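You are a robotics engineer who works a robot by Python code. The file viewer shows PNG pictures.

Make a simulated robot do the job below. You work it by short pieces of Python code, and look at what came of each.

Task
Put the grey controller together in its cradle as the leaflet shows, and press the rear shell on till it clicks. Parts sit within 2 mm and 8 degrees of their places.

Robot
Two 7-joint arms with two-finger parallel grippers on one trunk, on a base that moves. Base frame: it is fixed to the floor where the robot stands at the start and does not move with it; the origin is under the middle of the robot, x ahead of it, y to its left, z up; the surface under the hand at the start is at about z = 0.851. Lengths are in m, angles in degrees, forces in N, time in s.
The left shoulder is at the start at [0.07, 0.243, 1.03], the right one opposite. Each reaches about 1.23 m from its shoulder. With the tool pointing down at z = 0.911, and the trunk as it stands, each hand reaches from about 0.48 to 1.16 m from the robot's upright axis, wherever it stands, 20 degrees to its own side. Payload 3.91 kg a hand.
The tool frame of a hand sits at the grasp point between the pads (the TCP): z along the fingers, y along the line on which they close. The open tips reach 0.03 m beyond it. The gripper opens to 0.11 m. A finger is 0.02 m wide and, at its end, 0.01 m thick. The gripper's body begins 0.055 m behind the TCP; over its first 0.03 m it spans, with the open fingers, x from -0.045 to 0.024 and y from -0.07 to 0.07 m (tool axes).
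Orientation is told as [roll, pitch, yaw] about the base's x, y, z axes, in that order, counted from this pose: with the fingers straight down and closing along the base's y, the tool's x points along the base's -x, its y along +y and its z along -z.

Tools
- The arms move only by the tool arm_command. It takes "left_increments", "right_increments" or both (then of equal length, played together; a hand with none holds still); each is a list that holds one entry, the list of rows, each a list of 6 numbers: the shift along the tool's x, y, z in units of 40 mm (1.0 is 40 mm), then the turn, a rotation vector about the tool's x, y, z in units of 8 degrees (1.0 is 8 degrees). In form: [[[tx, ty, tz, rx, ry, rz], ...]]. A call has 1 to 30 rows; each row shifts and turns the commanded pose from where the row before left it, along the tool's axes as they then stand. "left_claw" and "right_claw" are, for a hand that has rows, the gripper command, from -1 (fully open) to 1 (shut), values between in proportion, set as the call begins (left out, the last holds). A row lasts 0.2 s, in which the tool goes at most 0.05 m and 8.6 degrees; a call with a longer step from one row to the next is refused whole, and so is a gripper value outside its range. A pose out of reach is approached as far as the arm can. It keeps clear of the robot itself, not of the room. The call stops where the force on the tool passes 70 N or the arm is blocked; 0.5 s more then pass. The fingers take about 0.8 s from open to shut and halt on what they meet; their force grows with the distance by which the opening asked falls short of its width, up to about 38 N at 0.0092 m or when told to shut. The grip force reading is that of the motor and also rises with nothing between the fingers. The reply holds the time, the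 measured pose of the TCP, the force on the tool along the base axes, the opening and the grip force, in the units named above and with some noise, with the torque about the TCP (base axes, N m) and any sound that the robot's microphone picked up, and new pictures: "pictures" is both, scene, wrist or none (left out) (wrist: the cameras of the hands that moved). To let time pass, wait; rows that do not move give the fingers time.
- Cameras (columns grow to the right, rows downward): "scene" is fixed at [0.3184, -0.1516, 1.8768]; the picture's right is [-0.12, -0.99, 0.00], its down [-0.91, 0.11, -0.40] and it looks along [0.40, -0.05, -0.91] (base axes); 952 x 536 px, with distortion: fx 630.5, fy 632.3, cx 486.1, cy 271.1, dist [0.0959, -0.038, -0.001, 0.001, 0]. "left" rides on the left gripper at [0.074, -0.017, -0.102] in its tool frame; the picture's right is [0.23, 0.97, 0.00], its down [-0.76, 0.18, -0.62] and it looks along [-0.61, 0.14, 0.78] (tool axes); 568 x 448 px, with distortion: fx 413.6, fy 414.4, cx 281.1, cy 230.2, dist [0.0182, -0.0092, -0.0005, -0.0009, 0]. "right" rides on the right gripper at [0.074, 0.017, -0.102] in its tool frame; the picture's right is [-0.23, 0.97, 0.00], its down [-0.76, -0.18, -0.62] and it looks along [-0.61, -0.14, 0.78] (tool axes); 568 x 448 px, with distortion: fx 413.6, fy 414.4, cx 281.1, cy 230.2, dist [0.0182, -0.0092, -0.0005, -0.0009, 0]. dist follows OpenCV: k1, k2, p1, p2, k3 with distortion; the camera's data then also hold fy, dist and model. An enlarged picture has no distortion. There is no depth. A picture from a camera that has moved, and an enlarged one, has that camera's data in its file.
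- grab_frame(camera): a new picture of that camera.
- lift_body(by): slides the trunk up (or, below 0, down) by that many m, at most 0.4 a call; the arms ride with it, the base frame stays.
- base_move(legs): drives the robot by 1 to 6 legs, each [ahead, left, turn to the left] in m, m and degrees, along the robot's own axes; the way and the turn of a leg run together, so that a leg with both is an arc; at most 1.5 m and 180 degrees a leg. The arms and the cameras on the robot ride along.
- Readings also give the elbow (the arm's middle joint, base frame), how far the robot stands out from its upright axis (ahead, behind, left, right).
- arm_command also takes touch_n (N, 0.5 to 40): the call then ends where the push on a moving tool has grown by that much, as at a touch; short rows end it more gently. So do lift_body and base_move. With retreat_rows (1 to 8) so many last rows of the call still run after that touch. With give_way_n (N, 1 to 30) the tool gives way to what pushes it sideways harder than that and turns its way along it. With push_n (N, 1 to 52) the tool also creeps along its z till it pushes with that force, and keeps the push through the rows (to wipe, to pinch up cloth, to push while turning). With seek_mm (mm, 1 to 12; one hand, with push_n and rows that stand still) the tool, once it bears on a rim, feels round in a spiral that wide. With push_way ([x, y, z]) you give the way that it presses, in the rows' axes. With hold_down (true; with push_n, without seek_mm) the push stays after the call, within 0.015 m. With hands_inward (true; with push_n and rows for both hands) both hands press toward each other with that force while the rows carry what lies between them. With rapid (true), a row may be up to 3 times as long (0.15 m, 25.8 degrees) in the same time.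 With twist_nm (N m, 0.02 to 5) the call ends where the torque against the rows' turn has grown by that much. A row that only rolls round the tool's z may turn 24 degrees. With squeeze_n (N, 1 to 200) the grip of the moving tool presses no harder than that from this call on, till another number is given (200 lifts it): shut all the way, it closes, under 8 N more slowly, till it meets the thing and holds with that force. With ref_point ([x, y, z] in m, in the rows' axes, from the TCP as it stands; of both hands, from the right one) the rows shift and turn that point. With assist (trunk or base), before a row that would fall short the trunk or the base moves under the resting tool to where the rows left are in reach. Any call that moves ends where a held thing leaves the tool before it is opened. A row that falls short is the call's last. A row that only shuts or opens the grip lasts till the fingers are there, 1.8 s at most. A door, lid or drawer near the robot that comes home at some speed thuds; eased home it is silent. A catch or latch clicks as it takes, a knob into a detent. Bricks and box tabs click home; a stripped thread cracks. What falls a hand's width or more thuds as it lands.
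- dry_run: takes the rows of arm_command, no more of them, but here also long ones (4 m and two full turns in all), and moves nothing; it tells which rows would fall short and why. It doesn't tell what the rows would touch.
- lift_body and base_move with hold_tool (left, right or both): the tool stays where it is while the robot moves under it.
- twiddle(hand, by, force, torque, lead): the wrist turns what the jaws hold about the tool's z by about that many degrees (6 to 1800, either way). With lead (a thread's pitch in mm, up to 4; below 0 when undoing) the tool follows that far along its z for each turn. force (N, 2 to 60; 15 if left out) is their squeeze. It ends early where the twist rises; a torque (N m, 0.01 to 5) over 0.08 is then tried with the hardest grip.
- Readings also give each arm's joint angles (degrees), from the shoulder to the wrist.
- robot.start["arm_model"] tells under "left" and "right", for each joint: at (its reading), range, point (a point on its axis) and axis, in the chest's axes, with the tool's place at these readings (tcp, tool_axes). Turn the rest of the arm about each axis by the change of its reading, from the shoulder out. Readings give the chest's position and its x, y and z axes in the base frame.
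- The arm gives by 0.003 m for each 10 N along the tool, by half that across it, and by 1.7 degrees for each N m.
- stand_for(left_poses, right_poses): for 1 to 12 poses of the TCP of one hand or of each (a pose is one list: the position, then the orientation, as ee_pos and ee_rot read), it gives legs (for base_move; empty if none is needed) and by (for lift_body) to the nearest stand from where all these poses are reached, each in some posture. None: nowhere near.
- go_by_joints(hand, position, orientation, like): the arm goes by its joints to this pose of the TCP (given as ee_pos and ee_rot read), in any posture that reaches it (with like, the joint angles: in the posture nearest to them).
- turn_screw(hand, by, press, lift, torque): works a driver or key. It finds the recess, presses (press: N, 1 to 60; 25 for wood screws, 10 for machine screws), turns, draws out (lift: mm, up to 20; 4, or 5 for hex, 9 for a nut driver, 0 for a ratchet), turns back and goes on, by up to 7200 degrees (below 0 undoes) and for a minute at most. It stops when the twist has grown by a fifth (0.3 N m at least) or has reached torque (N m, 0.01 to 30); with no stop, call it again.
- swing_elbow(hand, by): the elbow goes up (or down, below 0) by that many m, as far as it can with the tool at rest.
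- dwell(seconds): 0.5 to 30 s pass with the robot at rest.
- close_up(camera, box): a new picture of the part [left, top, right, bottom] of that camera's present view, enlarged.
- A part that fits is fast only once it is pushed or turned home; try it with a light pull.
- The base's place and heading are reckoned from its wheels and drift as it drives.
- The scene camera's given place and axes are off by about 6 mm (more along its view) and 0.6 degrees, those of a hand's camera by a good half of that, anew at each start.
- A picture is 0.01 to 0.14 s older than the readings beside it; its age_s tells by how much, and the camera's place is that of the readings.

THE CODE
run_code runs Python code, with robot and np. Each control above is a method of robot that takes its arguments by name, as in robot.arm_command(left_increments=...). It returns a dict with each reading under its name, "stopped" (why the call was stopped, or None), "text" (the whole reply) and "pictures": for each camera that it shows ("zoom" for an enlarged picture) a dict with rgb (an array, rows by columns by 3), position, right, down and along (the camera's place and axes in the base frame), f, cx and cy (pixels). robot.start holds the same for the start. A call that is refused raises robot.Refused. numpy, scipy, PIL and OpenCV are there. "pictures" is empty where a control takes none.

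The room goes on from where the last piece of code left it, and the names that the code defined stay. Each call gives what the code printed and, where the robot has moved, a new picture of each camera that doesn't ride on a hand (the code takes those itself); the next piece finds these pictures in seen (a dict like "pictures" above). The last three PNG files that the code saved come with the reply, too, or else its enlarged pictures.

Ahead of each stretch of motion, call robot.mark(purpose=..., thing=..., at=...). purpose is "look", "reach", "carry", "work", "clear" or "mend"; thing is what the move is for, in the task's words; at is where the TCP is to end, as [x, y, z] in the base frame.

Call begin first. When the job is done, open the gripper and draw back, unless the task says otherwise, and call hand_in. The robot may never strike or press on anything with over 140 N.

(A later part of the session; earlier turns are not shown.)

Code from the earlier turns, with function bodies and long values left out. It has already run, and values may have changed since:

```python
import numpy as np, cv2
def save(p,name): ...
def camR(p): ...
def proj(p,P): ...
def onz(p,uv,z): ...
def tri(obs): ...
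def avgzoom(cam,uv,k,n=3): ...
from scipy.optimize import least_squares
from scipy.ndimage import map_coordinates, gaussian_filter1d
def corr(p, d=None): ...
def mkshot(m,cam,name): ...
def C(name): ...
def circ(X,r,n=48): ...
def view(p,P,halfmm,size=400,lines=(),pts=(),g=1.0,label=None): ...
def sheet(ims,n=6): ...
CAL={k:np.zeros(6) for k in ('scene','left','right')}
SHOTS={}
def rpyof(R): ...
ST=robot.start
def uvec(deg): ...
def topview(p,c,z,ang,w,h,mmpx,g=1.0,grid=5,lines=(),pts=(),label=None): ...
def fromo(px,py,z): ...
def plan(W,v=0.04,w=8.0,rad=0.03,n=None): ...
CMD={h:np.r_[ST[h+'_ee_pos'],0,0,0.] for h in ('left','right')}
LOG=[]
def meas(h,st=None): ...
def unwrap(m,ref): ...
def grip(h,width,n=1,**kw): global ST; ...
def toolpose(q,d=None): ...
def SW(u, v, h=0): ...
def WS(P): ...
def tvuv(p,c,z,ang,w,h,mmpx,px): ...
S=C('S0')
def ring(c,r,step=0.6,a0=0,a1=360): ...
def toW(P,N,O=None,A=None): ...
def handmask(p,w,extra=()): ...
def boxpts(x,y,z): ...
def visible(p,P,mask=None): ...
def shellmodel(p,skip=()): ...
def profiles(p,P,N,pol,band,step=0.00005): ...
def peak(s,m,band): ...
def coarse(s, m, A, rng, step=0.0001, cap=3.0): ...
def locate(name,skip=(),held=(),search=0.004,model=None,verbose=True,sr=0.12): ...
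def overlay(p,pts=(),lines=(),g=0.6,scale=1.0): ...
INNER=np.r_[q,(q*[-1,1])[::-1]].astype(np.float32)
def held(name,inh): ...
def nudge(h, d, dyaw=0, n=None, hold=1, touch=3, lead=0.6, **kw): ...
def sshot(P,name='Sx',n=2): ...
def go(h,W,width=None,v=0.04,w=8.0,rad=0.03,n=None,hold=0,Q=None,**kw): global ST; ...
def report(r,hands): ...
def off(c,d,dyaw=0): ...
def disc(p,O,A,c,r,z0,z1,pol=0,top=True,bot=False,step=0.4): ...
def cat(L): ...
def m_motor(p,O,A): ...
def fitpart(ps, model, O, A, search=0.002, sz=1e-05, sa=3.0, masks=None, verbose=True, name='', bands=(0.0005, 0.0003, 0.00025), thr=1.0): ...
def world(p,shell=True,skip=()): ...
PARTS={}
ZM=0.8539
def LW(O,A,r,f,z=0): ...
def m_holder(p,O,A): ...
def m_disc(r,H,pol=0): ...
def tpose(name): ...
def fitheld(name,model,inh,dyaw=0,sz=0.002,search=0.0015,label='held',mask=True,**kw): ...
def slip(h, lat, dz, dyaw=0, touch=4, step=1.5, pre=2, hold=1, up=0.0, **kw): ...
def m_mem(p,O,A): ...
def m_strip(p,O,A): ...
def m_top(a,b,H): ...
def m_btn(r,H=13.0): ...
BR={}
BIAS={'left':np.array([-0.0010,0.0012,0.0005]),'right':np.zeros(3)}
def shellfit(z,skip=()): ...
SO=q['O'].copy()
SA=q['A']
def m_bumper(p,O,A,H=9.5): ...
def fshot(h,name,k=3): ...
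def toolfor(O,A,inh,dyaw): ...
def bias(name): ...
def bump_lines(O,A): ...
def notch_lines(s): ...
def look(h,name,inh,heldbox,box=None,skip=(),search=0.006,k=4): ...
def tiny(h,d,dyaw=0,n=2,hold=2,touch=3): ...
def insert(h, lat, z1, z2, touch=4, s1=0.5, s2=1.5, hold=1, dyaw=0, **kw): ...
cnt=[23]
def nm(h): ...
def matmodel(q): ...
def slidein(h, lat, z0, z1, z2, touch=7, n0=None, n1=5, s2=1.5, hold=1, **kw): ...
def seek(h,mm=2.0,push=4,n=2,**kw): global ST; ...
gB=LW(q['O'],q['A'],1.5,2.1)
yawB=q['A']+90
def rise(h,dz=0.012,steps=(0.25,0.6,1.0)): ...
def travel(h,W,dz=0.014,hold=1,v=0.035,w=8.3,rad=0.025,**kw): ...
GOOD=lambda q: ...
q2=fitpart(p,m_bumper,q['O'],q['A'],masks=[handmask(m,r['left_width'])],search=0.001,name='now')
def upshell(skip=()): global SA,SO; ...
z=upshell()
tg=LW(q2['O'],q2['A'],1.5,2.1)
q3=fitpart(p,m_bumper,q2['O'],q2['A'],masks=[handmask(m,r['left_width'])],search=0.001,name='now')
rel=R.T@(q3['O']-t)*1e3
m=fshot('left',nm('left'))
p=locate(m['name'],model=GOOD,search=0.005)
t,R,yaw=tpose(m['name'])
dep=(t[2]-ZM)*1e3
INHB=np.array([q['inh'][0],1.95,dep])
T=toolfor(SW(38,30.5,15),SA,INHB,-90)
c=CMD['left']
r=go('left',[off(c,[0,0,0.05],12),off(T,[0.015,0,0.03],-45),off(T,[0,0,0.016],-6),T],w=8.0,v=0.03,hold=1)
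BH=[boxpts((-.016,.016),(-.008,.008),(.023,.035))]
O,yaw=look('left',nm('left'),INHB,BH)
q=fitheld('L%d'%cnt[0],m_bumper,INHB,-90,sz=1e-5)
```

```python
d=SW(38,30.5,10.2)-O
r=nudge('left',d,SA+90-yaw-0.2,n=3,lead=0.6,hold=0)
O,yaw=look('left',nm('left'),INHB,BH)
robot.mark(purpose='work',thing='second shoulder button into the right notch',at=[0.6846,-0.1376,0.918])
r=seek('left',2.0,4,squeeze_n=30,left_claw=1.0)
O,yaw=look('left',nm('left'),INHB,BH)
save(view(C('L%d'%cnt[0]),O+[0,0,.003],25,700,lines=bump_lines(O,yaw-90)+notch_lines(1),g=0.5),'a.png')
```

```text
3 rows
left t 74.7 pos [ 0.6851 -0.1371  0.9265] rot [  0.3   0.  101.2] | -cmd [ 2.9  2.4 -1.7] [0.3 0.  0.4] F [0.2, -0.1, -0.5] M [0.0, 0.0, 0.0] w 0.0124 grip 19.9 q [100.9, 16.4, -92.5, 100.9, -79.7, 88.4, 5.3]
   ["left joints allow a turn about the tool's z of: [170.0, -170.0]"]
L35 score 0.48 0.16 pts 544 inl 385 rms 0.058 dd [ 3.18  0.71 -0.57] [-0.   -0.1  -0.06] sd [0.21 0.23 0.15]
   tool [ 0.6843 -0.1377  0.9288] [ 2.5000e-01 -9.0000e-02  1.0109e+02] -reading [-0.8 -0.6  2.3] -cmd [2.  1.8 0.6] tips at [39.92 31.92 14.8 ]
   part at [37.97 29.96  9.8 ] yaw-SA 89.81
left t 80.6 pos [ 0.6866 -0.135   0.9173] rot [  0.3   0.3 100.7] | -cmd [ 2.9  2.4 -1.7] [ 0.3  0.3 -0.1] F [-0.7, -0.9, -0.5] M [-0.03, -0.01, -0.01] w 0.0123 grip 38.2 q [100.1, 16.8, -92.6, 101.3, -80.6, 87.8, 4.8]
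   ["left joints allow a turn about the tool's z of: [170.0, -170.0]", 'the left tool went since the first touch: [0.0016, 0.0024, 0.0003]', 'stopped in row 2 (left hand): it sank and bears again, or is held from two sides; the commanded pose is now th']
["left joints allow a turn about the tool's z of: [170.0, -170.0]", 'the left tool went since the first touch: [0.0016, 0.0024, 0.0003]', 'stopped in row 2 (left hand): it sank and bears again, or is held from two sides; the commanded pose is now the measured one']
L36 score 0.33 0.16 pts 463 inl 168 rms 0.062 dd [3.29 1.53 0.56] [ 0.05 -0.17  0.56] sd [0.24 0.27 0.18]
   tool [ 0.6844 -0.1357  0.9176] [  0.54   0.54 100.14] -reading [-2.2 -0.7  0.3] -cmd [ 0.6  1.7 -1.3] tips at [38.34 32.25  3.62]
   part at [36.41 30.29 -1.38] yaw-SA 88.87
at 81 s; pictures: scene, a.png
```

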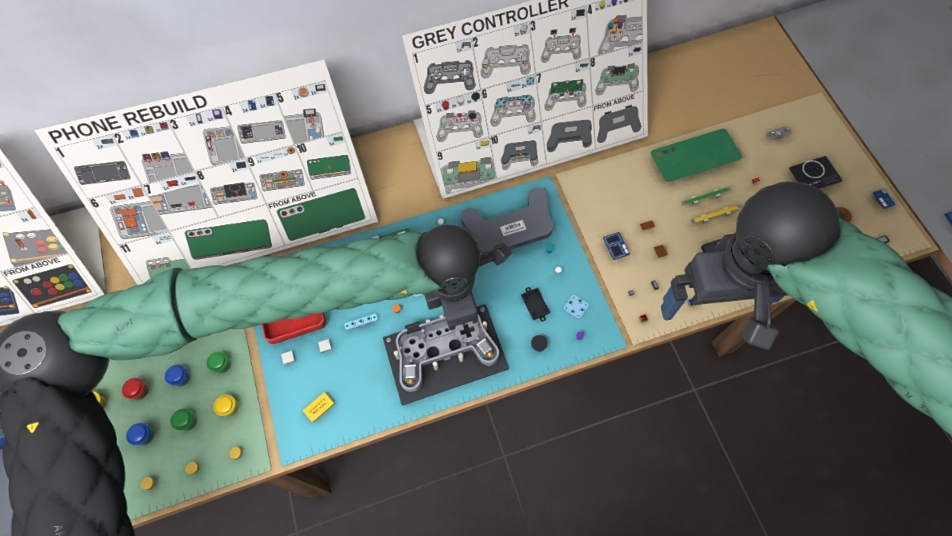

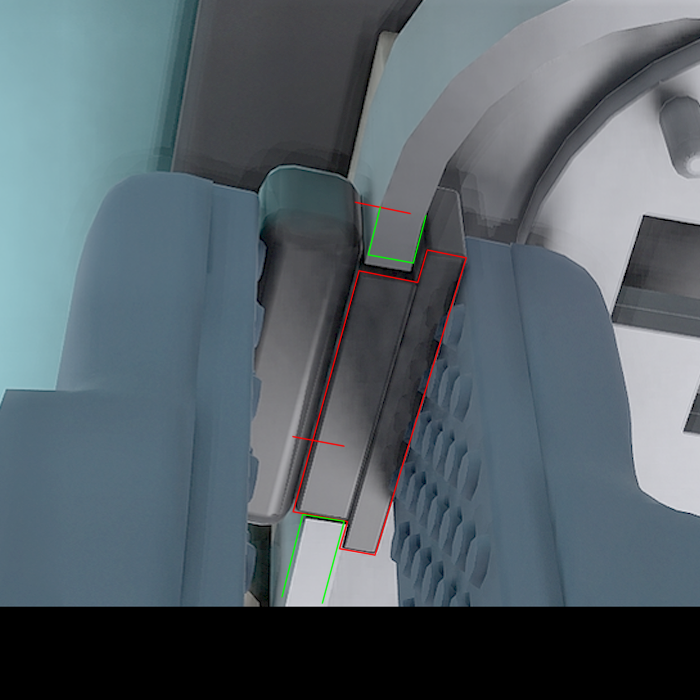

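```python
from scipy.ndimage import maximum_filter
G=0.25; UU,VV=np.meshgrid(np.arange(-95,95,G),np.arange(-75,50,G),indexing='ij')
def heightmap(btn=(),dpad=False,mems=()):
    H=np.full(UU.shape,-20.0)
    m=np.zeros(UU.shape[::-1],np.uint8); cv2.fillPoly(m,[np.round((INNER-[-95,-75])/G).astype(np.int32)],1); ins=m.T>0
    outer=cv2.dilate(m,cv2.getStructuringElement(cv2.MORPH_ELLIPSE,(25,25))).T>0
    H[outer]=10; H[ins]=-3
    def cyl(u,v,r,h): H[np.hypot(UU-u,VV-v)<=r]=np.maximum(H[np.hypot(UU-u,VV-v)<=r],h)
    def box(u,v,a,b,h,ang=0):
        c,s=np.cos(np.radians(ang)),np.sin(np.radians(ang)); k=(np.abs((UU-u)*c+(VV-v)*s)<=a)&(np.abs(-(UU-u)*s+(VV-v)*c)<=b); H[k]=np.maximum(H[k],h)
    box(0,12,21,6.5,0)
    for s in (-1,1):
        cyl(46*s,0,20,0); cyl(24*s,21.3,2.5,7.9); cyl(57*s,-21.1,2.5,7.9); cyl(24*s,12,1.6,12.5); cyl(SIDEPIN[0]*s,SIDEPIN[1],2,13.8); cyl(34*s,-26.3,2,13.8)
        cyl(46*s+12,12,1.5,7.3); cyl(46*s-12,-12,1.5,7.3); box(38*s,32.5,12.5,7.2,9.1); box(63.35*s,-40.8,9.5,11.5,17,15.8*s); box(63.35*s,-40.8,12,14,7,15.8*s)
    for u,v,r in btn: cyl(u,v,r,3)
    if dpad: cyl(46,0,14,3)
    for u,v,a,b in mems: box(u,v,a,b,7.1)
    return H
def tipsh(H,u,v,yaw,xo,w,mg=0.8):
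    # yaw relative to the shell's v axis; xo: part's x in the tool frame
    a=np.radians(yaw); fx=-np.array([-np.sin(a),np.cos(a)]); fy=np.array([-np.cos(a),-np.sin(a)])
    k=(np.abs(UU-u)<w/2+28)&(np.abs(VV-v)<w/2+28); U=UU[k]-u;V=VV[k]-v;Hh=H[k]
    X=U*fx[0]+V*fx[1]+xo; Y=np.abs(U*fy[0]+V*fy[1]); ins=(np.abs(X)<10+mg)&(Y>w/2-2.0-mg)
    ex=Y-(w/2+10+mg); need=np.where(ex<=0,Hh,Hh-ex/0.15)
    return need[ins&(ex<3)].max()
# side pin position from two hand pictures
zz=[]
for s_,uv in (('L6',(690,82)),('L9',(537,188))):
    zz.append((C(s_),uv))
SO0,SA0=np.array([0.64487,-0.1049,0.88423]),12.567
X=onz(zz[0][0],zz[0][1],SO0[2]+0.0138); d=(X-SO0)*1e3; print(d@uvec(SA0-90),d@uvec(SA0))
X,res=tri([zz[0],(S,tvuv(S,SO0-0.015*uvec(SA0),SO0[2]+.01,SA0,180,110,0.1,(233,345)))]); d=(X-SO0)*1e3; print(d@uvec(SA0-90),d@uvec(SA0),d[2],res)
SIDEPIN=(-(d@uvec(SA0-90)),d@uvec(SA0))
allb=[(-46,12,6.5),(-46,-12,6.5),(-58,0,6.5),(-34,0,6.5),(-14,12,5.4),(0,12,6),(14,12,5.4)]
def table(H,u,v,w,xs=(-6,-3,0,3,6),ys=range(0,180,10)):
    print('  yaw  '+' '.join('%4d'%y for y in ys))
    for xo in xs: print('  x%+d  '%xo+' '.join('%4.1f'%tipsh(H,u,v,y,xo,w) for y in ys))
for n,b in zip(['orange','yellow','teal','purple','sL','red','sR'],allb):
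    print(n); table(heightmap([x for x in allb if x!=b]),b[0],b[1],2*b[2]+3)
print('dpad'); table(heightmap(allb),46,0,31)
save(np.zeros((10,10,3),np.uint8),'a.png')
```

```text
-66.24322572247063 3.997400733148126
-66.36110882005393 4.058601415717379 14.115800571579019 [0.00012766 0.00012766]
orange
  yaw     0   10   20   30   40   50   60   70   80   90  100  110  120  130  140  150  160  170
  x-6  13.8  9.3 10.5 12.5 12.5 12.5 10.0 10.0 10.0 10.0 10.0 10.0 10.0 12.5 12.5 12.5 10.5 10.0
  x-3  13.8  9.3 10.5 12.5 13.8 10.0 10.0 10.0 10.0 10.0 10.0 10.0 10.0 10.0 12.5 12.5 10.5 10.0
  x+0  13.8  9.3 10.5 12.5 13.8 13.8 10.0 10.0 10.0 10.0 10.0 10.0 10.0 10.0 10.0 12.5 10.5 13.8
  x+3  13.8 10.0 10.5 10.0 13.8 13.8 13.8 10.0 10.0 10.0 10.0 10.0 10.0 10.0 10.0 10.0 13.8 13.8
  x+6  10.0 10.0 10.0 10.0 13.8 13.8 13.8 13.8 13.8 10.0 10.0 10.0 10.0 10.0 10.0 13.8 13.8 13.8
yellow
  yaw     0   10   20   30   40   50   60   70   80   90  100  110  120  130  140  150  160  170
  x-6  17.0 17.0 17.0 17.0 17.0 15.3 13.8 13.8 13.8 13.8 13.8 13.8 13.8 13.8 13.8 13.8  7.3  7.3
  x-3  13.8 11.0 17.0 17.0 17.0 15.3 10.0 10.0 13.8 13.8 13.8 13.8 13.8 13.8 13.8 13.8 13.8  7.3
  x+0   7.9  7.9  7.9 16.3 17.0 15.3  7.9 10.0 10.0 17.0 17.0 13.8 13.8 13.8 13.8 13.8 13.8 13.8
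  x+3   7.9  7.9  7.9  7.9  7.9 11.3  7.9  7.9 11.0 17.0 17.0 17.0 13.8 13.8 13.8 13.8 13.8 13.8
  x+6  13.8  7.9 10.0 10.0 10.0  7.9  7.9  7.9 13.1 17.0 17.0 17.0 17.0 13.8 13.8 13.8 13.8 13.8
teal
  yaw     0   10   20   30   40   50   60   70   80   90  100  110  120  130  140  150  160  170
  x-6  13.8 13.8 13.8 10.0 10.0 10.0 10.0  7.9  7.9  7.9  7.9 13.8 13.8 13.8 13.8 13.8 13.8 13.8
  x-3  13.8 13.8 13.8 13.8 13.8 10.0 10.0 10.0  7.9 13.8 13.8 13.8 13.8 13.8 13.8 13.8 13.8 13.8
  x+0  13.8 13.8 13.8 13.8 13.8 10.0 10.0 10.0 10.0 13.8 13.8 13.8 13.8 13.8 13.8 13.8 13.8 13.8
  x+3  13.8 13.8 13.8 13.8 13.8 10.0 10.0 10.0 10.0 13.8 13.8 13.8 13.8 13.8 13.8 13.8 13.8 13.8
  x+6  13.8 13.8 13.8 13.8 13.8 10.0 10.0 10.0 10.0 13.8 13.8 13.8 13.8 13.8 13.8 13.8 13.8 13.8
purple
  yaw     0   10   20   30   40   50   60   70   80   90  100  110  120  130  140  150  160  170
  x-6   3.0  3.0  3.0 12.5 12.5 13.8 12.5 12.5 12.5 12.5 12.5 12.5 12.5  7.3  7.3  7.3 12.5 12.5
  x-3   3.0  3.0 12.5 12.5 12.5 12.5 12.5 12.5 12.5 12.5 12.5 12.5 12.5  7.3  7.3  7.3 12.5 12.5
  x+0  12.5 12.5 12.5 12.5 12.5 12.5 12.5 12.5 12.5 12.5 12.5  7.3  7.3  7.3  7.3  7.3  7.3  3.0
  x+3  12.5 12.5 12.5 12.5 12.5 12.5 12.5 12.5 12.5  7.3  7.3  7.3  7.3  7.3  7.3  3.0  3.0  3.0
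  x+6  12.5 12.5 12.5 12.5 12.5 12.5 12.5 12.5  7.3  7.3  7.3  7.3  7.3 13.8  3.0  3.0  3.0  3.0
sL
  yaw     0   10   20   30   40   50   60   70   80   90  100  110  120  130  140  150  160  170
  x-6  12.5 12.5 12.5 12.5  3.0  4.6 10.0 10.0 10.0 10.0 10.0 10.0 10.0 10.0 10.0 12.5 12.5 12.5
  x-3  12.5 12.5 12.5 12.5 12.5 12.5 12.5 10.0 10.0 10.0 10.0 10.0 12.5 12.5 12.5 12.5 12.5 12.5
  x+0  12.5 12.5 12.5 12.5 12.5 12.5 12.5 12.5 10.0 10.0 10.0 12.5 12.5 12.5 12.5 12.5 12.5 12.5
  x+3  12.5 12.5 12.5 12.5 12.5 12.5 12.5 12.5 10.0 10.0 10.0 12.5 12.5 12.5 12.5 12.5 12.5 12.5
  x+6  12.5 12.5 12.5 12.5 12.5 12.5 12.5 12.5 10.0 10.0 10.0 12.5 12.5 12.5 12.5 12.5 12.5 12.5
red
  yaw     0   10   20   30   40   50   60   70   80   90  100  110  120  130  140  150  160  170
  x-6   3.0  3.0  3.0  6.3 12.5  8.6 10.0 10.0 10.0 10.0 10.0 10.0 10.0 10.0 12.5 10.0 10.0 10.0
  x-3   3.0  3.0  3.0  6.3 10.0 10.0 10.0 10.0 10.0 10.0 10.0 10.0 10.0 10.0 10.0 10.0 10.0  3.0
  x+0   3.0  3.0  3.0 10.0 10.0 10.0 10.0 10.0 10.0 10.0 10.0 10.0 10.0 10.0 10.0 10.0  3.0  3.0
  x+3   3.0  3.0 10.0 10.0 10.0 10.0 10.0 10.0 10.0 10.0 10.0 10.0 10.0 10.0 10.0  6.3  3.0  3.0
  x+6   3.0 10.0 10.0 10.0 12.5 10.0 10.0 10.0 10.0 10.0 10.0 10.0 10.0  8.6 12.5  6.3  3.0  3.0
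sR
  yaw     0   10   20   30   40   50   60   70   80   90  100  110  120  130  140  150  160  170
  x-6  12.5 12.5 12.5 12.5 12.5 12.5 12.5 12.5 10.0 10.0 10.0 12.5 12.5 12.5 12.5 12.5 12.5 12.5
  x-3  12.5 12.5 12.5 12.5 12.5 12.5 12.5 12.5 10.0 10.0 10.0 12.5 12.5 12.5 12.5 12.5 12.5 12.5
  x+0  12.5 12.5 12.5 12.5 12.5 12.5 12.5 12.5 10.0 10.0 10.0 12.5 12.5 12.5 12.5 12.5 12.5 12.5
  x+3  12.5 12.5 12.5 12.5 12.5 12.5 12.5 10.0 10.0 10.0 10.0 10.0 12.5 12.5 12.5 12.5 12.5 12.5
  x+6  12.5 12.5 12.5 12.5 10.0 10.0 10.0 10.0 10.0 10.0 10.0 10.0 10.0  4.6  3.0 12.5 12.5 12.5
dpad
  yaw     0   10   20   30   40   50   60   70   80   90  100  110  120  130  140  150  160  170
  x-6  13.8 13.8 13.8 13.8 13.8 13.8 13.8 10.0 10.0 10.0 10.0 10.0 10.0 10.0 13.8 13.8 13.8 13.8
  x-3  13.8 13.8 13.8 13.8 13.8 13.8 13.8 10.0 13.8  9.1  9.1 10.0 10.0 12.5 12.5 13.8 13.8 13.8
  x+0  13.8 13.8 13.8 13.8 13.8 13.8 10.4 10.0 13.8 13.8  9.1  9.1  9.1 12.5 12.5 12.5 13.8 13.8
  x+3  13.8 13.8 13.8 13.8 10.0 13.8 10.4 10.0 13.8 13.8  9.1  9.1 12.5 12.5 12.5 12.5 12.5 13.8
  x+6  13.8 13.8 13.8 13.8 10.0 10.0 10.4 10.0 13.8 13.8 13.8 12.5 12.5 12.5 12.5 12.5 12.5 10.0
at 81 s; pictures: a.png
```

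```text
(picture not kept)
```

```python
def best(H,u,v,w,xs=np.arange(-7,7.1,1),ys=np.arange(0,180,3),top=6,mg=0.6):
    T=np.array([[tipsh(H,u,v,y,x,w,mg) for y in ys] for x in xs]); lv=np.unique(T.round(1))[:40]; seen=[]
    for L in (3.0,7.3,7.9,9.1,10.0):
        k=T<=L+0.05
        if k.any():
            s=''
            for i,x in enumerate(xs):
                if k[i].any():
                    yy=ys[k[i]]; runs=np.split(yy,np.where(np.diff(yy)>3)[0]+1); s+=' x%+d:'%x+','.join('%d-%d'%(r_[0],r_[-1]) for r_ in runs)
            print('  h<=',L,s); seen.append(L)
            if len(seen)>=2: break
for n,b in zip(['orange','yellow','teal','purple','sL','red','sR'],allb):
    print(n); best(heightmap([x for x in allb if x!=b]),b[0],b[1],2*b[2]+2.2)
print('dpad'); best(heightmap(allb),46,0,30.2,xs=np.arange(-7,7.1,2))
Hm=heightmap(allb,True)
print('memL'); best(Hm,-46,0,36.2,xs=np.arange(-8,8.1,2),ys=np.array([0,90]))
print([(x,y,tipsh(Hm,-46,0,y,x,36.2,.6),tipsh(Hm,46,0,y,x,36.2,.6)) for y in (0,90) for x in (-10,-6,0,6,10)])
print('strip',[(x,tipsh(Hm,0,12,90,x,14.2,.6)) for x in (-4,0,4)])
save(np.zeros((10,10,3),np.uint8),'a.png')
```

```text
orange
  h<= 7.3  x-7:9-18 x-6:9-18 x-5:9-18 x-4:9-18 x-3:9-18 x-2:9-15 x-1:9-12 x+0:9-9 x+3:150-156
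  h<= 7.9  x-7:6-21 x-6:6-21 x-5:6-21 x-4:6-21 x-3:6-18 x-2:6-15 x-1:6-12 x+0:6-9 x+1:6-6,162-162 x+2:159-159 x+3:150-156 x+4:150-150
yellow
  h<= 3.0  x-7:150-153
  h<= 7.3  x-7:150-177 x-6:153-177 x-5:156-177 x-4:159-177 x-3:162-174 x-2:165-168 x+4:0-0 x+6:9-9 x+7:12-12
teal
  h<= 7.3  x-7:84-111 x-6:84-102,108-108 x-5:84-99 x-4:84-90 x-3:84-84
  h<= 7.9  x-7:60-114 x-6:63-108 x-5:66-99 x-4:69-90 x-3:72-84 x-2:78-81 x-1:81-81
purple
  h<= 3.0  x-7:0-30 x-6:0-24 x-5:0-21 x-4:0-18 x-3:0-12 x-2:0-9,165-165 x-1:0-3,165-171 x+0:162-177 x+1:159-177 x+2:147-177 x+3:141-177 x+4:135-177 x+5:132-177 x+6:123-123,135-177 x+7:117-123,141-159,168-177
  h<= 7.3  x-7:0-30,129-150 x-6:0-24,129-150 x-5:0-21,129-150 x-4:0-18,129-153 x-3:0-12,126-156 x-2:0-9,117-165 x-1:0-3,108-171 x+0:102-177 x+1:96-177 x+2:93-177 x+3:87-177 x+4:84-177 x+5:78-126,132-177 x+6:75-126,135-177 x+7:72-126,141-177
sL
  h<= 3.0  x-7:33-57 x-6:39-51 x-5:45-48
  h<= 7.3  x-7:33-63 x-6:39-57 x-5:45-51
red
  h<= 3.0  x-7:0-30,54-54 x-6:0-30 x-5:0-30,177-177 x-4:0-30,174-177 x-3:0-30,168-177 x-2:0-30,165-177 x-1:0-27,162-177 x+0:0-21,159-177 x+1:0-18,153-177 x+2:0-15,150-177 x+3:0-12,150-177 x+4:0-6,150-177 x+5:0-3,150-177 x+6:0-0,150-177 x+7:126-126,150-177
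  h<= 7.3  x-7:0-33,54-57 x-6:0-33,51-51 x-5:0-33,48-48,177-177 x-4:0-33,42-42,171-177 x-3:0-33,168-177 x-2:0-33,165-177 x-1:0-27,162-177 x+0:0-24,156-177 x+1:0-18,153-177 x+2:0-15,147-177 x+3:0-12,147-177 x+4:0-9,138-138,147-177 x+5:0-3,132-132,147-177 x+6:0-0,129-129,147-177 x+7:123-126,147-177
sR
  h<= 3.0  x+5:132-135 x+6:129-141 x+7:123-147
  h<= 7.3  x+5:129-135 x+6:123-141 x+7:117-147
dpad
  h<= 7.9  x+5:42-42
  h<= 9.1  x-5:84-105 x-3:72-75,84-120 x-1:63-75,90-123 x+1:57-75,96-117 x+3:57-75,99-114 x+5:42-42,75-75,105-108
memL
  h<= 10.0  x+2:90-90 x+4:90-90
[(-10, 0, np.float64(10.0), np.float64(10.0)), (-6, 0, np.float64(13.8), np.float64(13.8)), (0, 0, np.float64(13.8), np.float64(13.8)), (6, 0, np.float64(13.8), np.float64(13.8)), (10, 0, np.float64(13.8), np.float64(13.8)), (-10, 90, np.float64(13.8), np.float64(17.0)), (-6, 90, np.float64(13.8), np.float64(13.333333333333352)), (0, 90, np.float64(13.8), np.float64(13.8)), (6, 90, np.float64(13.333333333333352), np.float64(13.8)), (10, 90, np.float64(17.0), np.float64(13.8))]
strip [(-4, np.float64(10.0)), (0, np.float64(10.0)), (4, np.float64(10.0))]
at 81 s; pictures: a.png
```

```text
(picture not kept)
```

```python
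robot.mark(purpose='clear',thing='second shoulder button',at=[0.6844,-0.1357,0.955])
r=grip('left',0.0160)
BIAS['left']=np.array([0.0015,0.0022,0.0002])
def hover_for(h,O,yaw,xo,z):
    T=toolfor(O,yaw,(xo,0,0),0); T[2]=z; T[:3]-=BIAS[h]; return T
T=hover_for('left',PARTS['orange']['O'],24.5,-5,0.912); c=CMD['left']
robot.mark(purpose='reach',thing='orange button',at=[float(T[0]),float(T[1]),0.894])
r=travel('left',[off(c,[0.002,0.012,0.036],-12),off(T,[0,-0.012,0.03],12),T],width=None)
m=fshot('left',nm('left')); p=locate(m['name'],model=GOOD,search=0.006)
save(overlay(p,[m['E']],scale=0.7),'a.png')
def shellfit(z,skip=()):
    return fitpart(z,lambda p,O,A:(lambda P,N,pol:toW(WS(P),np.c_[N@uvec(SA-90),N@uvec(SA),N[:,2]],O,A)+(pol,))(*shellmodel(p,skip)),SO,SA,search=0.0015,sa=3,name='shell',bands=(0.0006,0.0004,0.0003,0.00025))
z=upshell(); save(topview(z,SW(0,-10),SO[2]+0.009,SA,180,110,0.15,grid=0,g=0.7,lines=bump_lines(SW(38,30.5,-0.73),SA)[:1]),'b.png')
q=fitpart(p,PARTS['orange']['model'],PARTS['orange']['O'],0,search=0.002,sa=0.01,name='orange')
zz=corr(mkshot(avgzoom('left',proj(dict(p,f=413.6,cx=281.1,cy=230.2),q['O']+[0,0,.007]),9),'left','tmp'),CAL['left']+m['dd'])
save(view(zz,q['O']+[0,0,.007],12,700,lines=[circ(q['O']+[0,0,.0131],.0065),circ(q['O']+[0,0,.0101],.0065),circ(q['O'],.005)],g=0.7),'c.png')
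```

```text
left t 81.7 pos [ 0.6862 -0.1348  0.9171] rot [  0.4   0.5 100.7] | -cmd [ 2.5  2.6 -1.9] [ 0.4  0.5 -0.1] F [-0.7, 0.4, -0.5] M [0.02, -0.03, -0.01] w 0.0164 grip 0.1 q [100.0, 16.9, -92.6, 101.4, -80.7, 87.6, 4.8]
   ["left joints allow a turn about the tool's z of: [170.0, -170.0]"]
16 rows
left t 85.1 pos [ 0.7108 -0.0344  0.9092] rot [-0.4  0.3 24.6] | -cmd [ 1.8  1.6 -2.6] [-0.4  0.3  0.1] F [-0.6, 0.0, 0.2] M [-0.03, 0.02, 0.01] w 0.0164 grip 0.1 q [96.0, 26.7, -88.9, 105.1, -84.1, 91.5, -76.9]
   ["left joints allow a turn about the tool's z of: [90.0, -250.0]"]
L37 score 0.73 0.13 pts 607 inl 463 rms 0.059 dd [ 0.98 -0.41 -0.83] [-0.    0.06  0.04] sd [0.08 0.18 0.03]
   tool [ 0.7095 -0.0344  0.9108] [-0.4   0.28 24.39] -reading [-1.3  0.   1.6] -cmd [ 0.5  1.6 -1. ] tips at [-56.17  76.91  -3.27]
shell O [ 0.64498 -0.10442  0.88423] A 12.51 inl 2164 / 2298 rms 0.037 sd [0.01 0.   0.01 0.01]
shell moved [-0.35  0.01  0.  ] 1.24
orange O [ 0.71502 -0.03168  0.8539 ] A 0.0 inl 98 / 102 rms 0.052 sd [0.02 0.02 0.01 0.01]
at 85 s; pictures: scene, a.png, b.png, c.png
```

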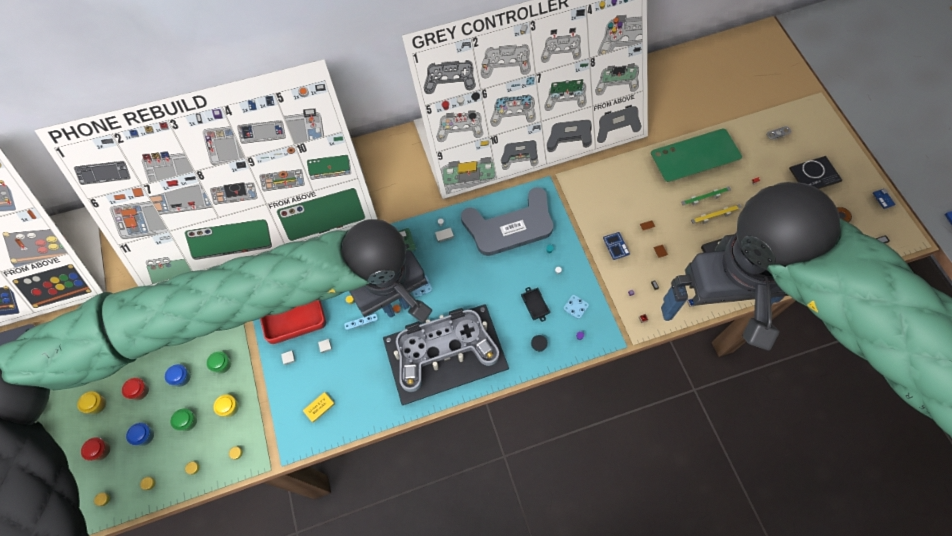

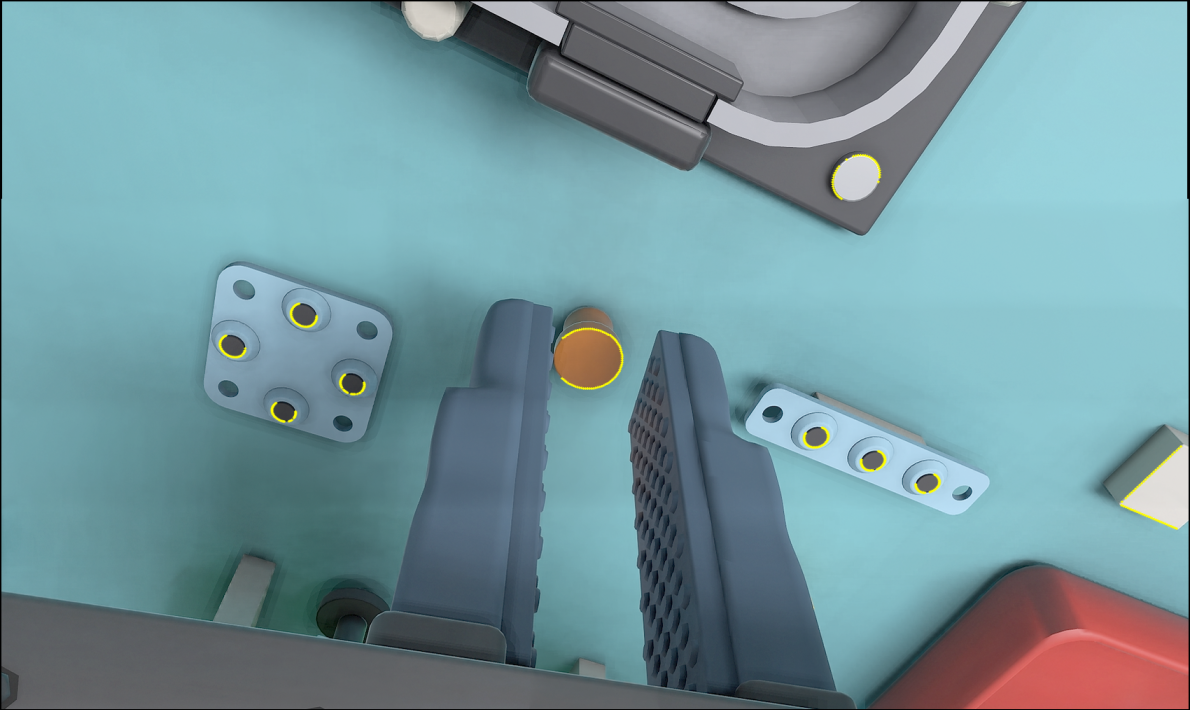

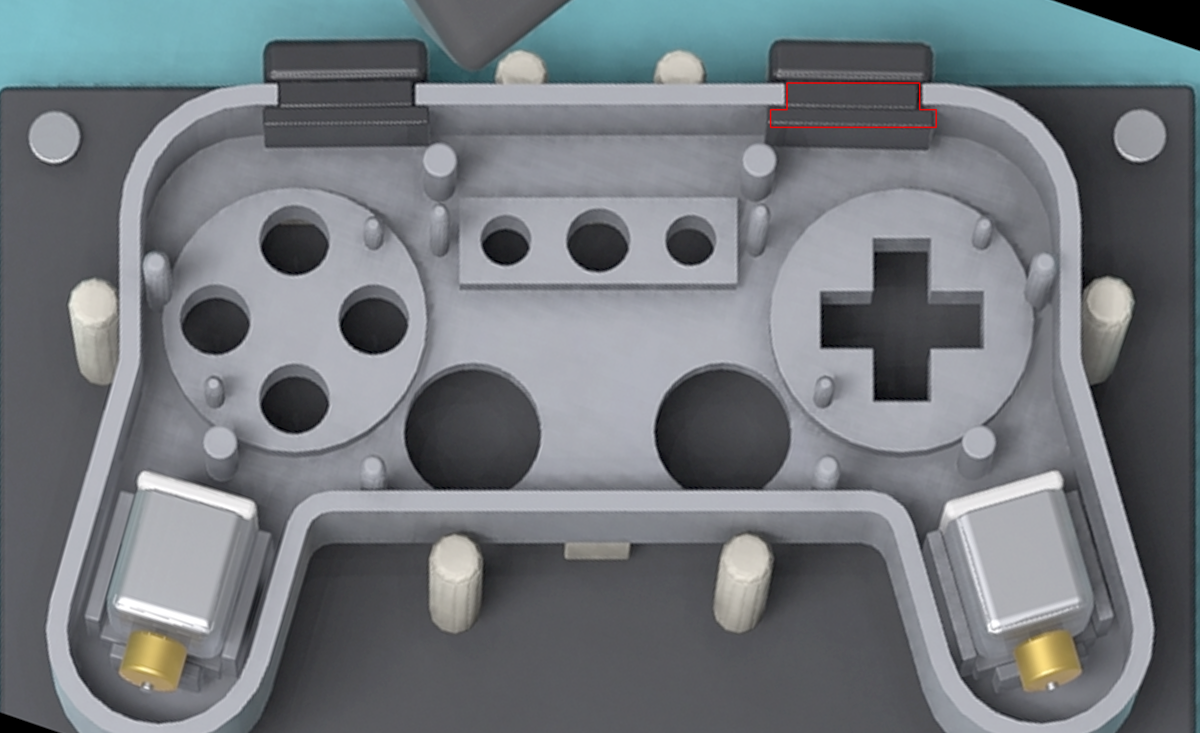

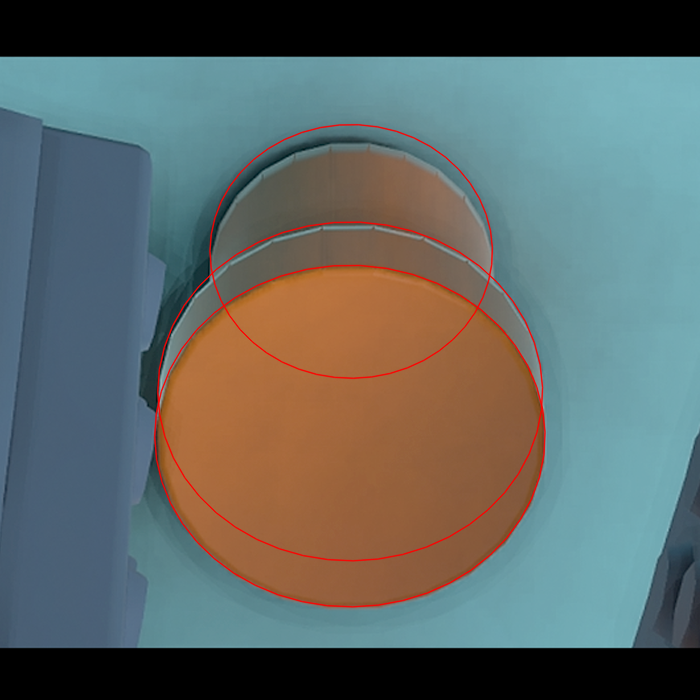

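```python
ims=[]
for s_,n,rs in (('L1','yellow',5),('L1','red',4.5),('L31','white1',3.5),('L18','orange',5)):
    p_=C(s_); O_=PARTS[n]['O']
    if s_=='L18': O_=O_+[0.0003,0.0003,0]
    ims.append(view(p_,O_+[0,0,.006],10,440,lines=[circ(O_+[0,0,.0131],BR[n]/1000),circ(O_,rs/1000),(circ(O_,(rs-1)/1000),(0,255,0)),(circ(O_+[0,0,.0013],rs/1000),(0,0,255))],g=0.6))
ims2=[view(C(s_),PARTS[n]['O']+[0,0,.006],10,440,g=0.6) for s_,n in (('L1','yellow'),('L1','red'),('L31','white1'),('L18','orange'))]
save(np.vstack([np.hstack(ims),np.hstack(ims2)]),'a.png')
```

```text
at 85 s; pictures: a.png
```

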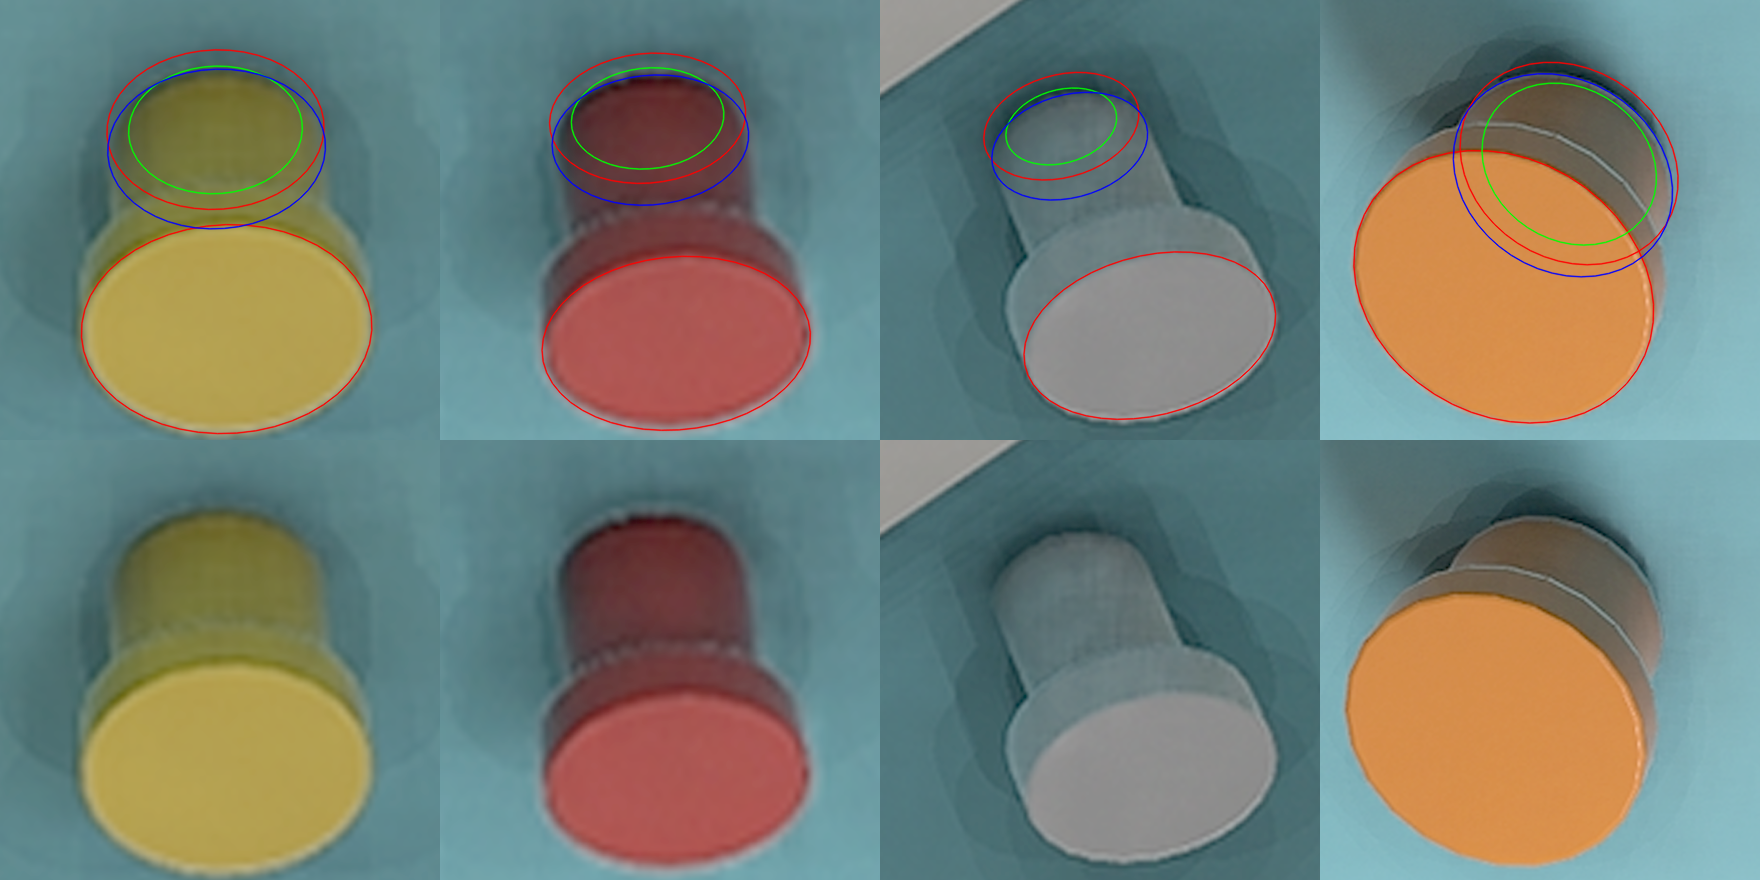

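```python
c0=fromo(762,935,0.854); c1=fromo(516,935,0.854)
ims=[topview(pp,cc,0.854,12.57,30,24,0.06,grid=2) for cc,pp in ((c1,S),(c1,C('L6')),(c1,C('L7')))]
c2=fromo(885,935,0.854); ims+=[topview(pp,cc,0.854,12.57,30,24,0.06,grid=2) for cc,pp in ((c2,S),(c2,C('L12')),(c2,C('L13')))]
save(sheet(ims,3),'a.png')
for s_,cc in (('S0',c1),('L6',c1),('L7',c1),('S0',c2),('L12',c2),('L13',c2)):
    d=cc-C(s_)['position']; print(s_,round(d@uvec(12.57)/-d[2],3),round(d@uvec(12.57-90)/-d[2],3))
```

```text
S0 0.226 -0.065
L6 -0.672 -0.169
L7 -0.736 -0.196
S0 0.227 0.081
L12 -0.669 0.172
L13 -0.699 0.167
at 85 s; pictures: a.png
```

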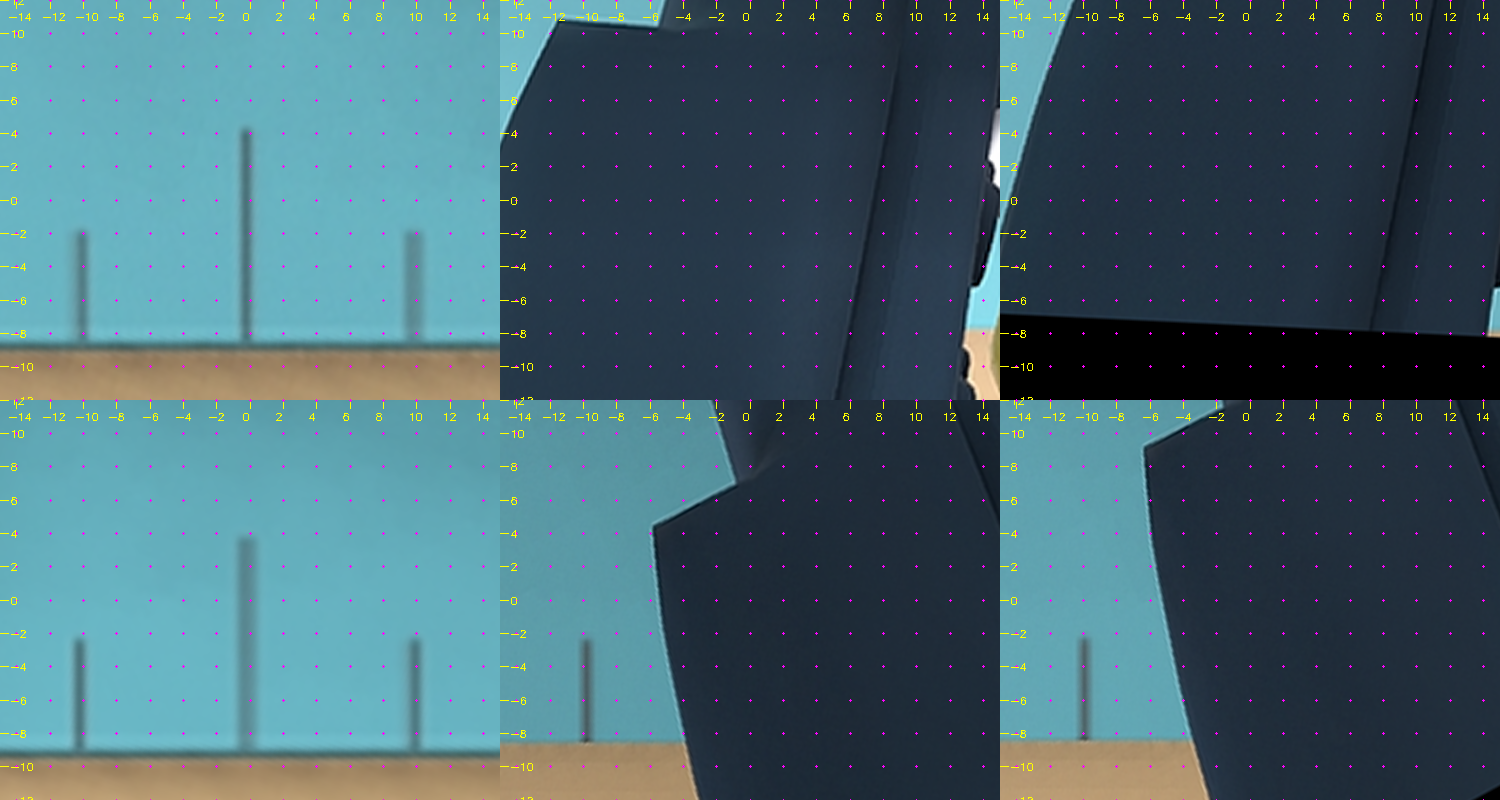

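```python
lib16=r'''
def locate(name,skip=(),held=(),search=0.004,model=None,verbose=True,sr=0.12,syaw=None):
    sh=SHOTS[name]; cam=sh['cam']; sh['dd']=np.zeros(6); p=corr(sh)
    mask=handmask(sh,sh['st'][cam+'_width'],held) if cam!='scene' else None
    if syaw is None: syaw=1.6 if model is None else 0
    model=model or (lambda q:shellmodel(q,skip)); Rn=camR(sh['nom'])
    P,N,pol=model(p); k=visible(p,P,mask); P,N,pol=P[k],N[k],pol[k]
    s,m=profiles(p,P,N,pol,search*1.6+0.004); D=P-p['position']; Az=-(D[:,:2]*N[:,:2]).sum(1)/D[:,2]; Pc=P.mean(0)
    A=np.c_[N[:,:2],Az,np.cross(P-Pc,N)[:,2]]; sub=slice(None,None,max(1,len(P)//300))
    mb=gaussian_filter1d(np.clip(m,0,None),4,axis=1)*2
    g,sc,med=coarse(s,mb[sub],A[sub],[search,search,0.004,np.radians(syaw)+1e-9],[0.0004,0.0004,0.001,np.radians(0.4)])
    sft=np.round((A@g)/(s[1]-s[0])).astype(int); idx=np.clip(np.arange(len(s))[None]+sft[:,None],0,len(s)-1); m2=np.take_along_axis(m,idx,1)
    g2,sc,_=coarse(s,m2[sub],A[sub],[0.0007,0.0007,0.0012,np.radians(0.4 if syaw else 0)+1e-9],[0.0001,0.0001,0.0003,np.radians(0.2)]); g=g+g2
    sh['dd'][:3]=Rn@(-g[:3]-np.cross([0,0,g[3]],p['position']-Pc)); sh['dd'][3:]=Rn@np.array([0,0,-g[3]])
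    for band in (0.0005,0.0003,0.00025):
        p=corr(sh); P,N,pol=model(p); k=visible(p,P,mask); P,N,pol=P[k],N[k],pol[k]
        s,m=profiles(p,P,N,pol,0.0009); o,st=peak(s,m,band); ok=st>1.0; P,N,o,st=P[ok],N[ok],o[ok],st[ok]
        uv=proj(p,P+o[:,None]*N); w=np.clip(st/5,0.3,1)
        def f(y):
            q=corr(sh,CAL[cam]+y*1e-3); e=((onz(q,uv,P[:,2])-P)*N).sum(1)*1e3/0.06
            return np.r_[np.sign(e)*np.sqrt(np.log1p(e**2))*w*0.5,y[:3]/3.0,(Rn.T@y[3:])/(np.radians([sr,sr,max(sr,syaw)])*1e3)]
        sol=least_squares(f,sh['dd']*1e3); sh['dd']=sol.x*1e-3
    p=corr(sh); e=((onz(p,uv,P[:,2])-P)*N).sum(1)*1e3; inl=np.abs(e)<0.12
    sd=np.sqrt(np.diag(np.linalg.inv(sol.jac.T@sol.jac))); sh['E']=(P+o[:,None]*N)[inl]; sh['frac']=inl.sum()/k.sum()
    if verbose:
        t,R=toolpose(p); rp=unwrap(np.r_[t,rpyof(R)],sh['cmd'])
        print(name,'score %.2f inl %d/%d rms %.3f'%(sc,inl.sum(),k.sum(),np.sqrt(np.mean(e[inl]**2))),'dd',(sh['dd'][:3]*1e3).round(1),np.degrees(Rn.T@sh['dd'][3:]).round(2),'sd',sd[:3].round(2))
        print('   tool',t.round(4),'[%.2f %.2f %.2f]'%tuple(rp[3:]),'-cmd',((t-sh['cmd'][:3])*1e3).round(1),'tips at',WS(t+R[:,2]*0.0298).round(2))
    return p
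def m_btn2(r,rs,H=13.1):
    def f(p,O,A):
        L=disc(p,O,A,(0,0),r,0,H,step=0.25)
        P,N=toW(*ring((0,0,1.4),rs,0.2),O,A); D=p['position']-P; k=(D*N).sum(1)>0.75*np.linalg.norm(D[:,:2],axis=1); L.append((P[k],N[k],np.zeros(k.sum())))
        return cat(L)
    return f
def btn_lines(O,r,rs): return [circ(O+[0,0,.0131],r/1000),circ(O+[0,0,.0014],rs/1000)]
def last(h): return ('L' if h=='left' else 'R')+str(cnt[0])
def pick_button(h,n,xo,depth=2.7,squeeze=20,skip=('holder',)):
    nm0=last(h); t,R,yaw=tpose(nm0); p=C(nm0); r_=BR[n]
    q=fitpart(p,m_btn(r_,13.1),PARTS[n]['O'],0,search=0.002,sa=0.01,name=n,masks=[handmask(SHOTS[nm0],ST[h+'_width'])]); assert q['frac']>0.5
    tg=toolfor(q['O'],yaw,(xo,YC[h],0),0)[:3]; tg[2]=ZM+(13.1-depth+29.8)/1000
    nudge(h,tg-t,0,touch=4,n=5,width=(2*r_+9)/1000)
    m=fshot(h,nm(h)); G_=lambda q:world(q,False,skip=skip); p=locate(m['name'],model=G_,search=0.005); t,R,yaw=tpose(m['name'])
    q=fitpart(p,m_btn(r_,13.1),q['O'],0,search=0.002,sa=0.01,name=n,masks=[handmask(m,ST[h+'_width'])]); rel=R.T@(q['O']-t)*1e3
    print('button in tool frame',rel.round(2),'grip depth',round(29.8-(rel[2]-13.1),2)); return rel,q
'''
open('lib15.py','w').write(lib16); exec(lib16)
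YC={'left':-0.18,'right':0.0}
p=locate('L36',held=BH,search=0.006); print(WS(held('L36',INHB/1000)))
p=locate('L37',model=GOOD,search=0.006)
rel,q=pick_button('left','orange',-5)
save(view(C(last('left')),q['O']+[0,0,.007],22,600,lines=btn_lines(q['O'],6.5,5),g=0.7),'a.png')
```

```text
L36 score 0.53 inl 321/454 rms 0.061 dd [ 2.6  1.8 -0.2] [ 0.01 -0.12 -0.33] sd [0.22 0.22 0.15]
   tool [ 0.6854 -0.1355  0.9184] [0.23 0.45 100.35] -cmd [ 1.6  1.9 -0.6] tips at [39.31 32.56  4.38]
[37.33873467 30.66056009 -0.6302589 ]
L37 score 0.71 inl 463/607 rms 0.059 dd [ 1.  -0.4 -0.8] [0.06 0.04 0.  ] sd [0.08 0.18 0.03]
   tool [ 0.7095 -0.0344  0.9108] [-0.40 0.27 24.39] -cmd [ 0.5  1.6 -1. ] tips at [-54.15  78.09  -3.27]
orange O [ 0.71503 -0.03168  0.8539 ] A 0.0 inl 79 / 79 rms 0.051 sd [0.03 0.02 0.01 0.01]
6 rows
left t 86.5 pos [ 0.711  -0.0348  0.8917] rot [-0.3  0.4 24.5] | -cmd [ 1.1  0.4 -3.4] [-0.3  0.4  0. ] F [0.1, 0.0, 0.9] M [-0.03, 0.01, -0.01] w 0.0223 grip 0.1 q [94.9, 26.7, -89.6, 105.1, -85.2, 90.8, -77.0]
   ["left joints allow a turn about the tool's z of: [90.0, -250.0]"]
L38 score 0.41 inl 386/566 rms 0.044 dd [-0.1 -2.3 -1.6] [0.12 0.   0.02] sd [0.09 0.15 0.03]
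   tool [ 0.7111 -0.0346  0.8926] [-0.27 0.40 24.49] -cmd [ 1.2  0.6 -2.5] tips at [-53.68  79.49 -21.38]
orange O [ 0.715   -0.03174  0.8539 ] A 0.0 inl 92 / 102 rms 0.061 sd [0.03 0.02 0.01 0.01]
button in tool frame [-5.01  1.14 38.7 ] grip depth 4.2
at 87 s; pictures: scene, a.png
```

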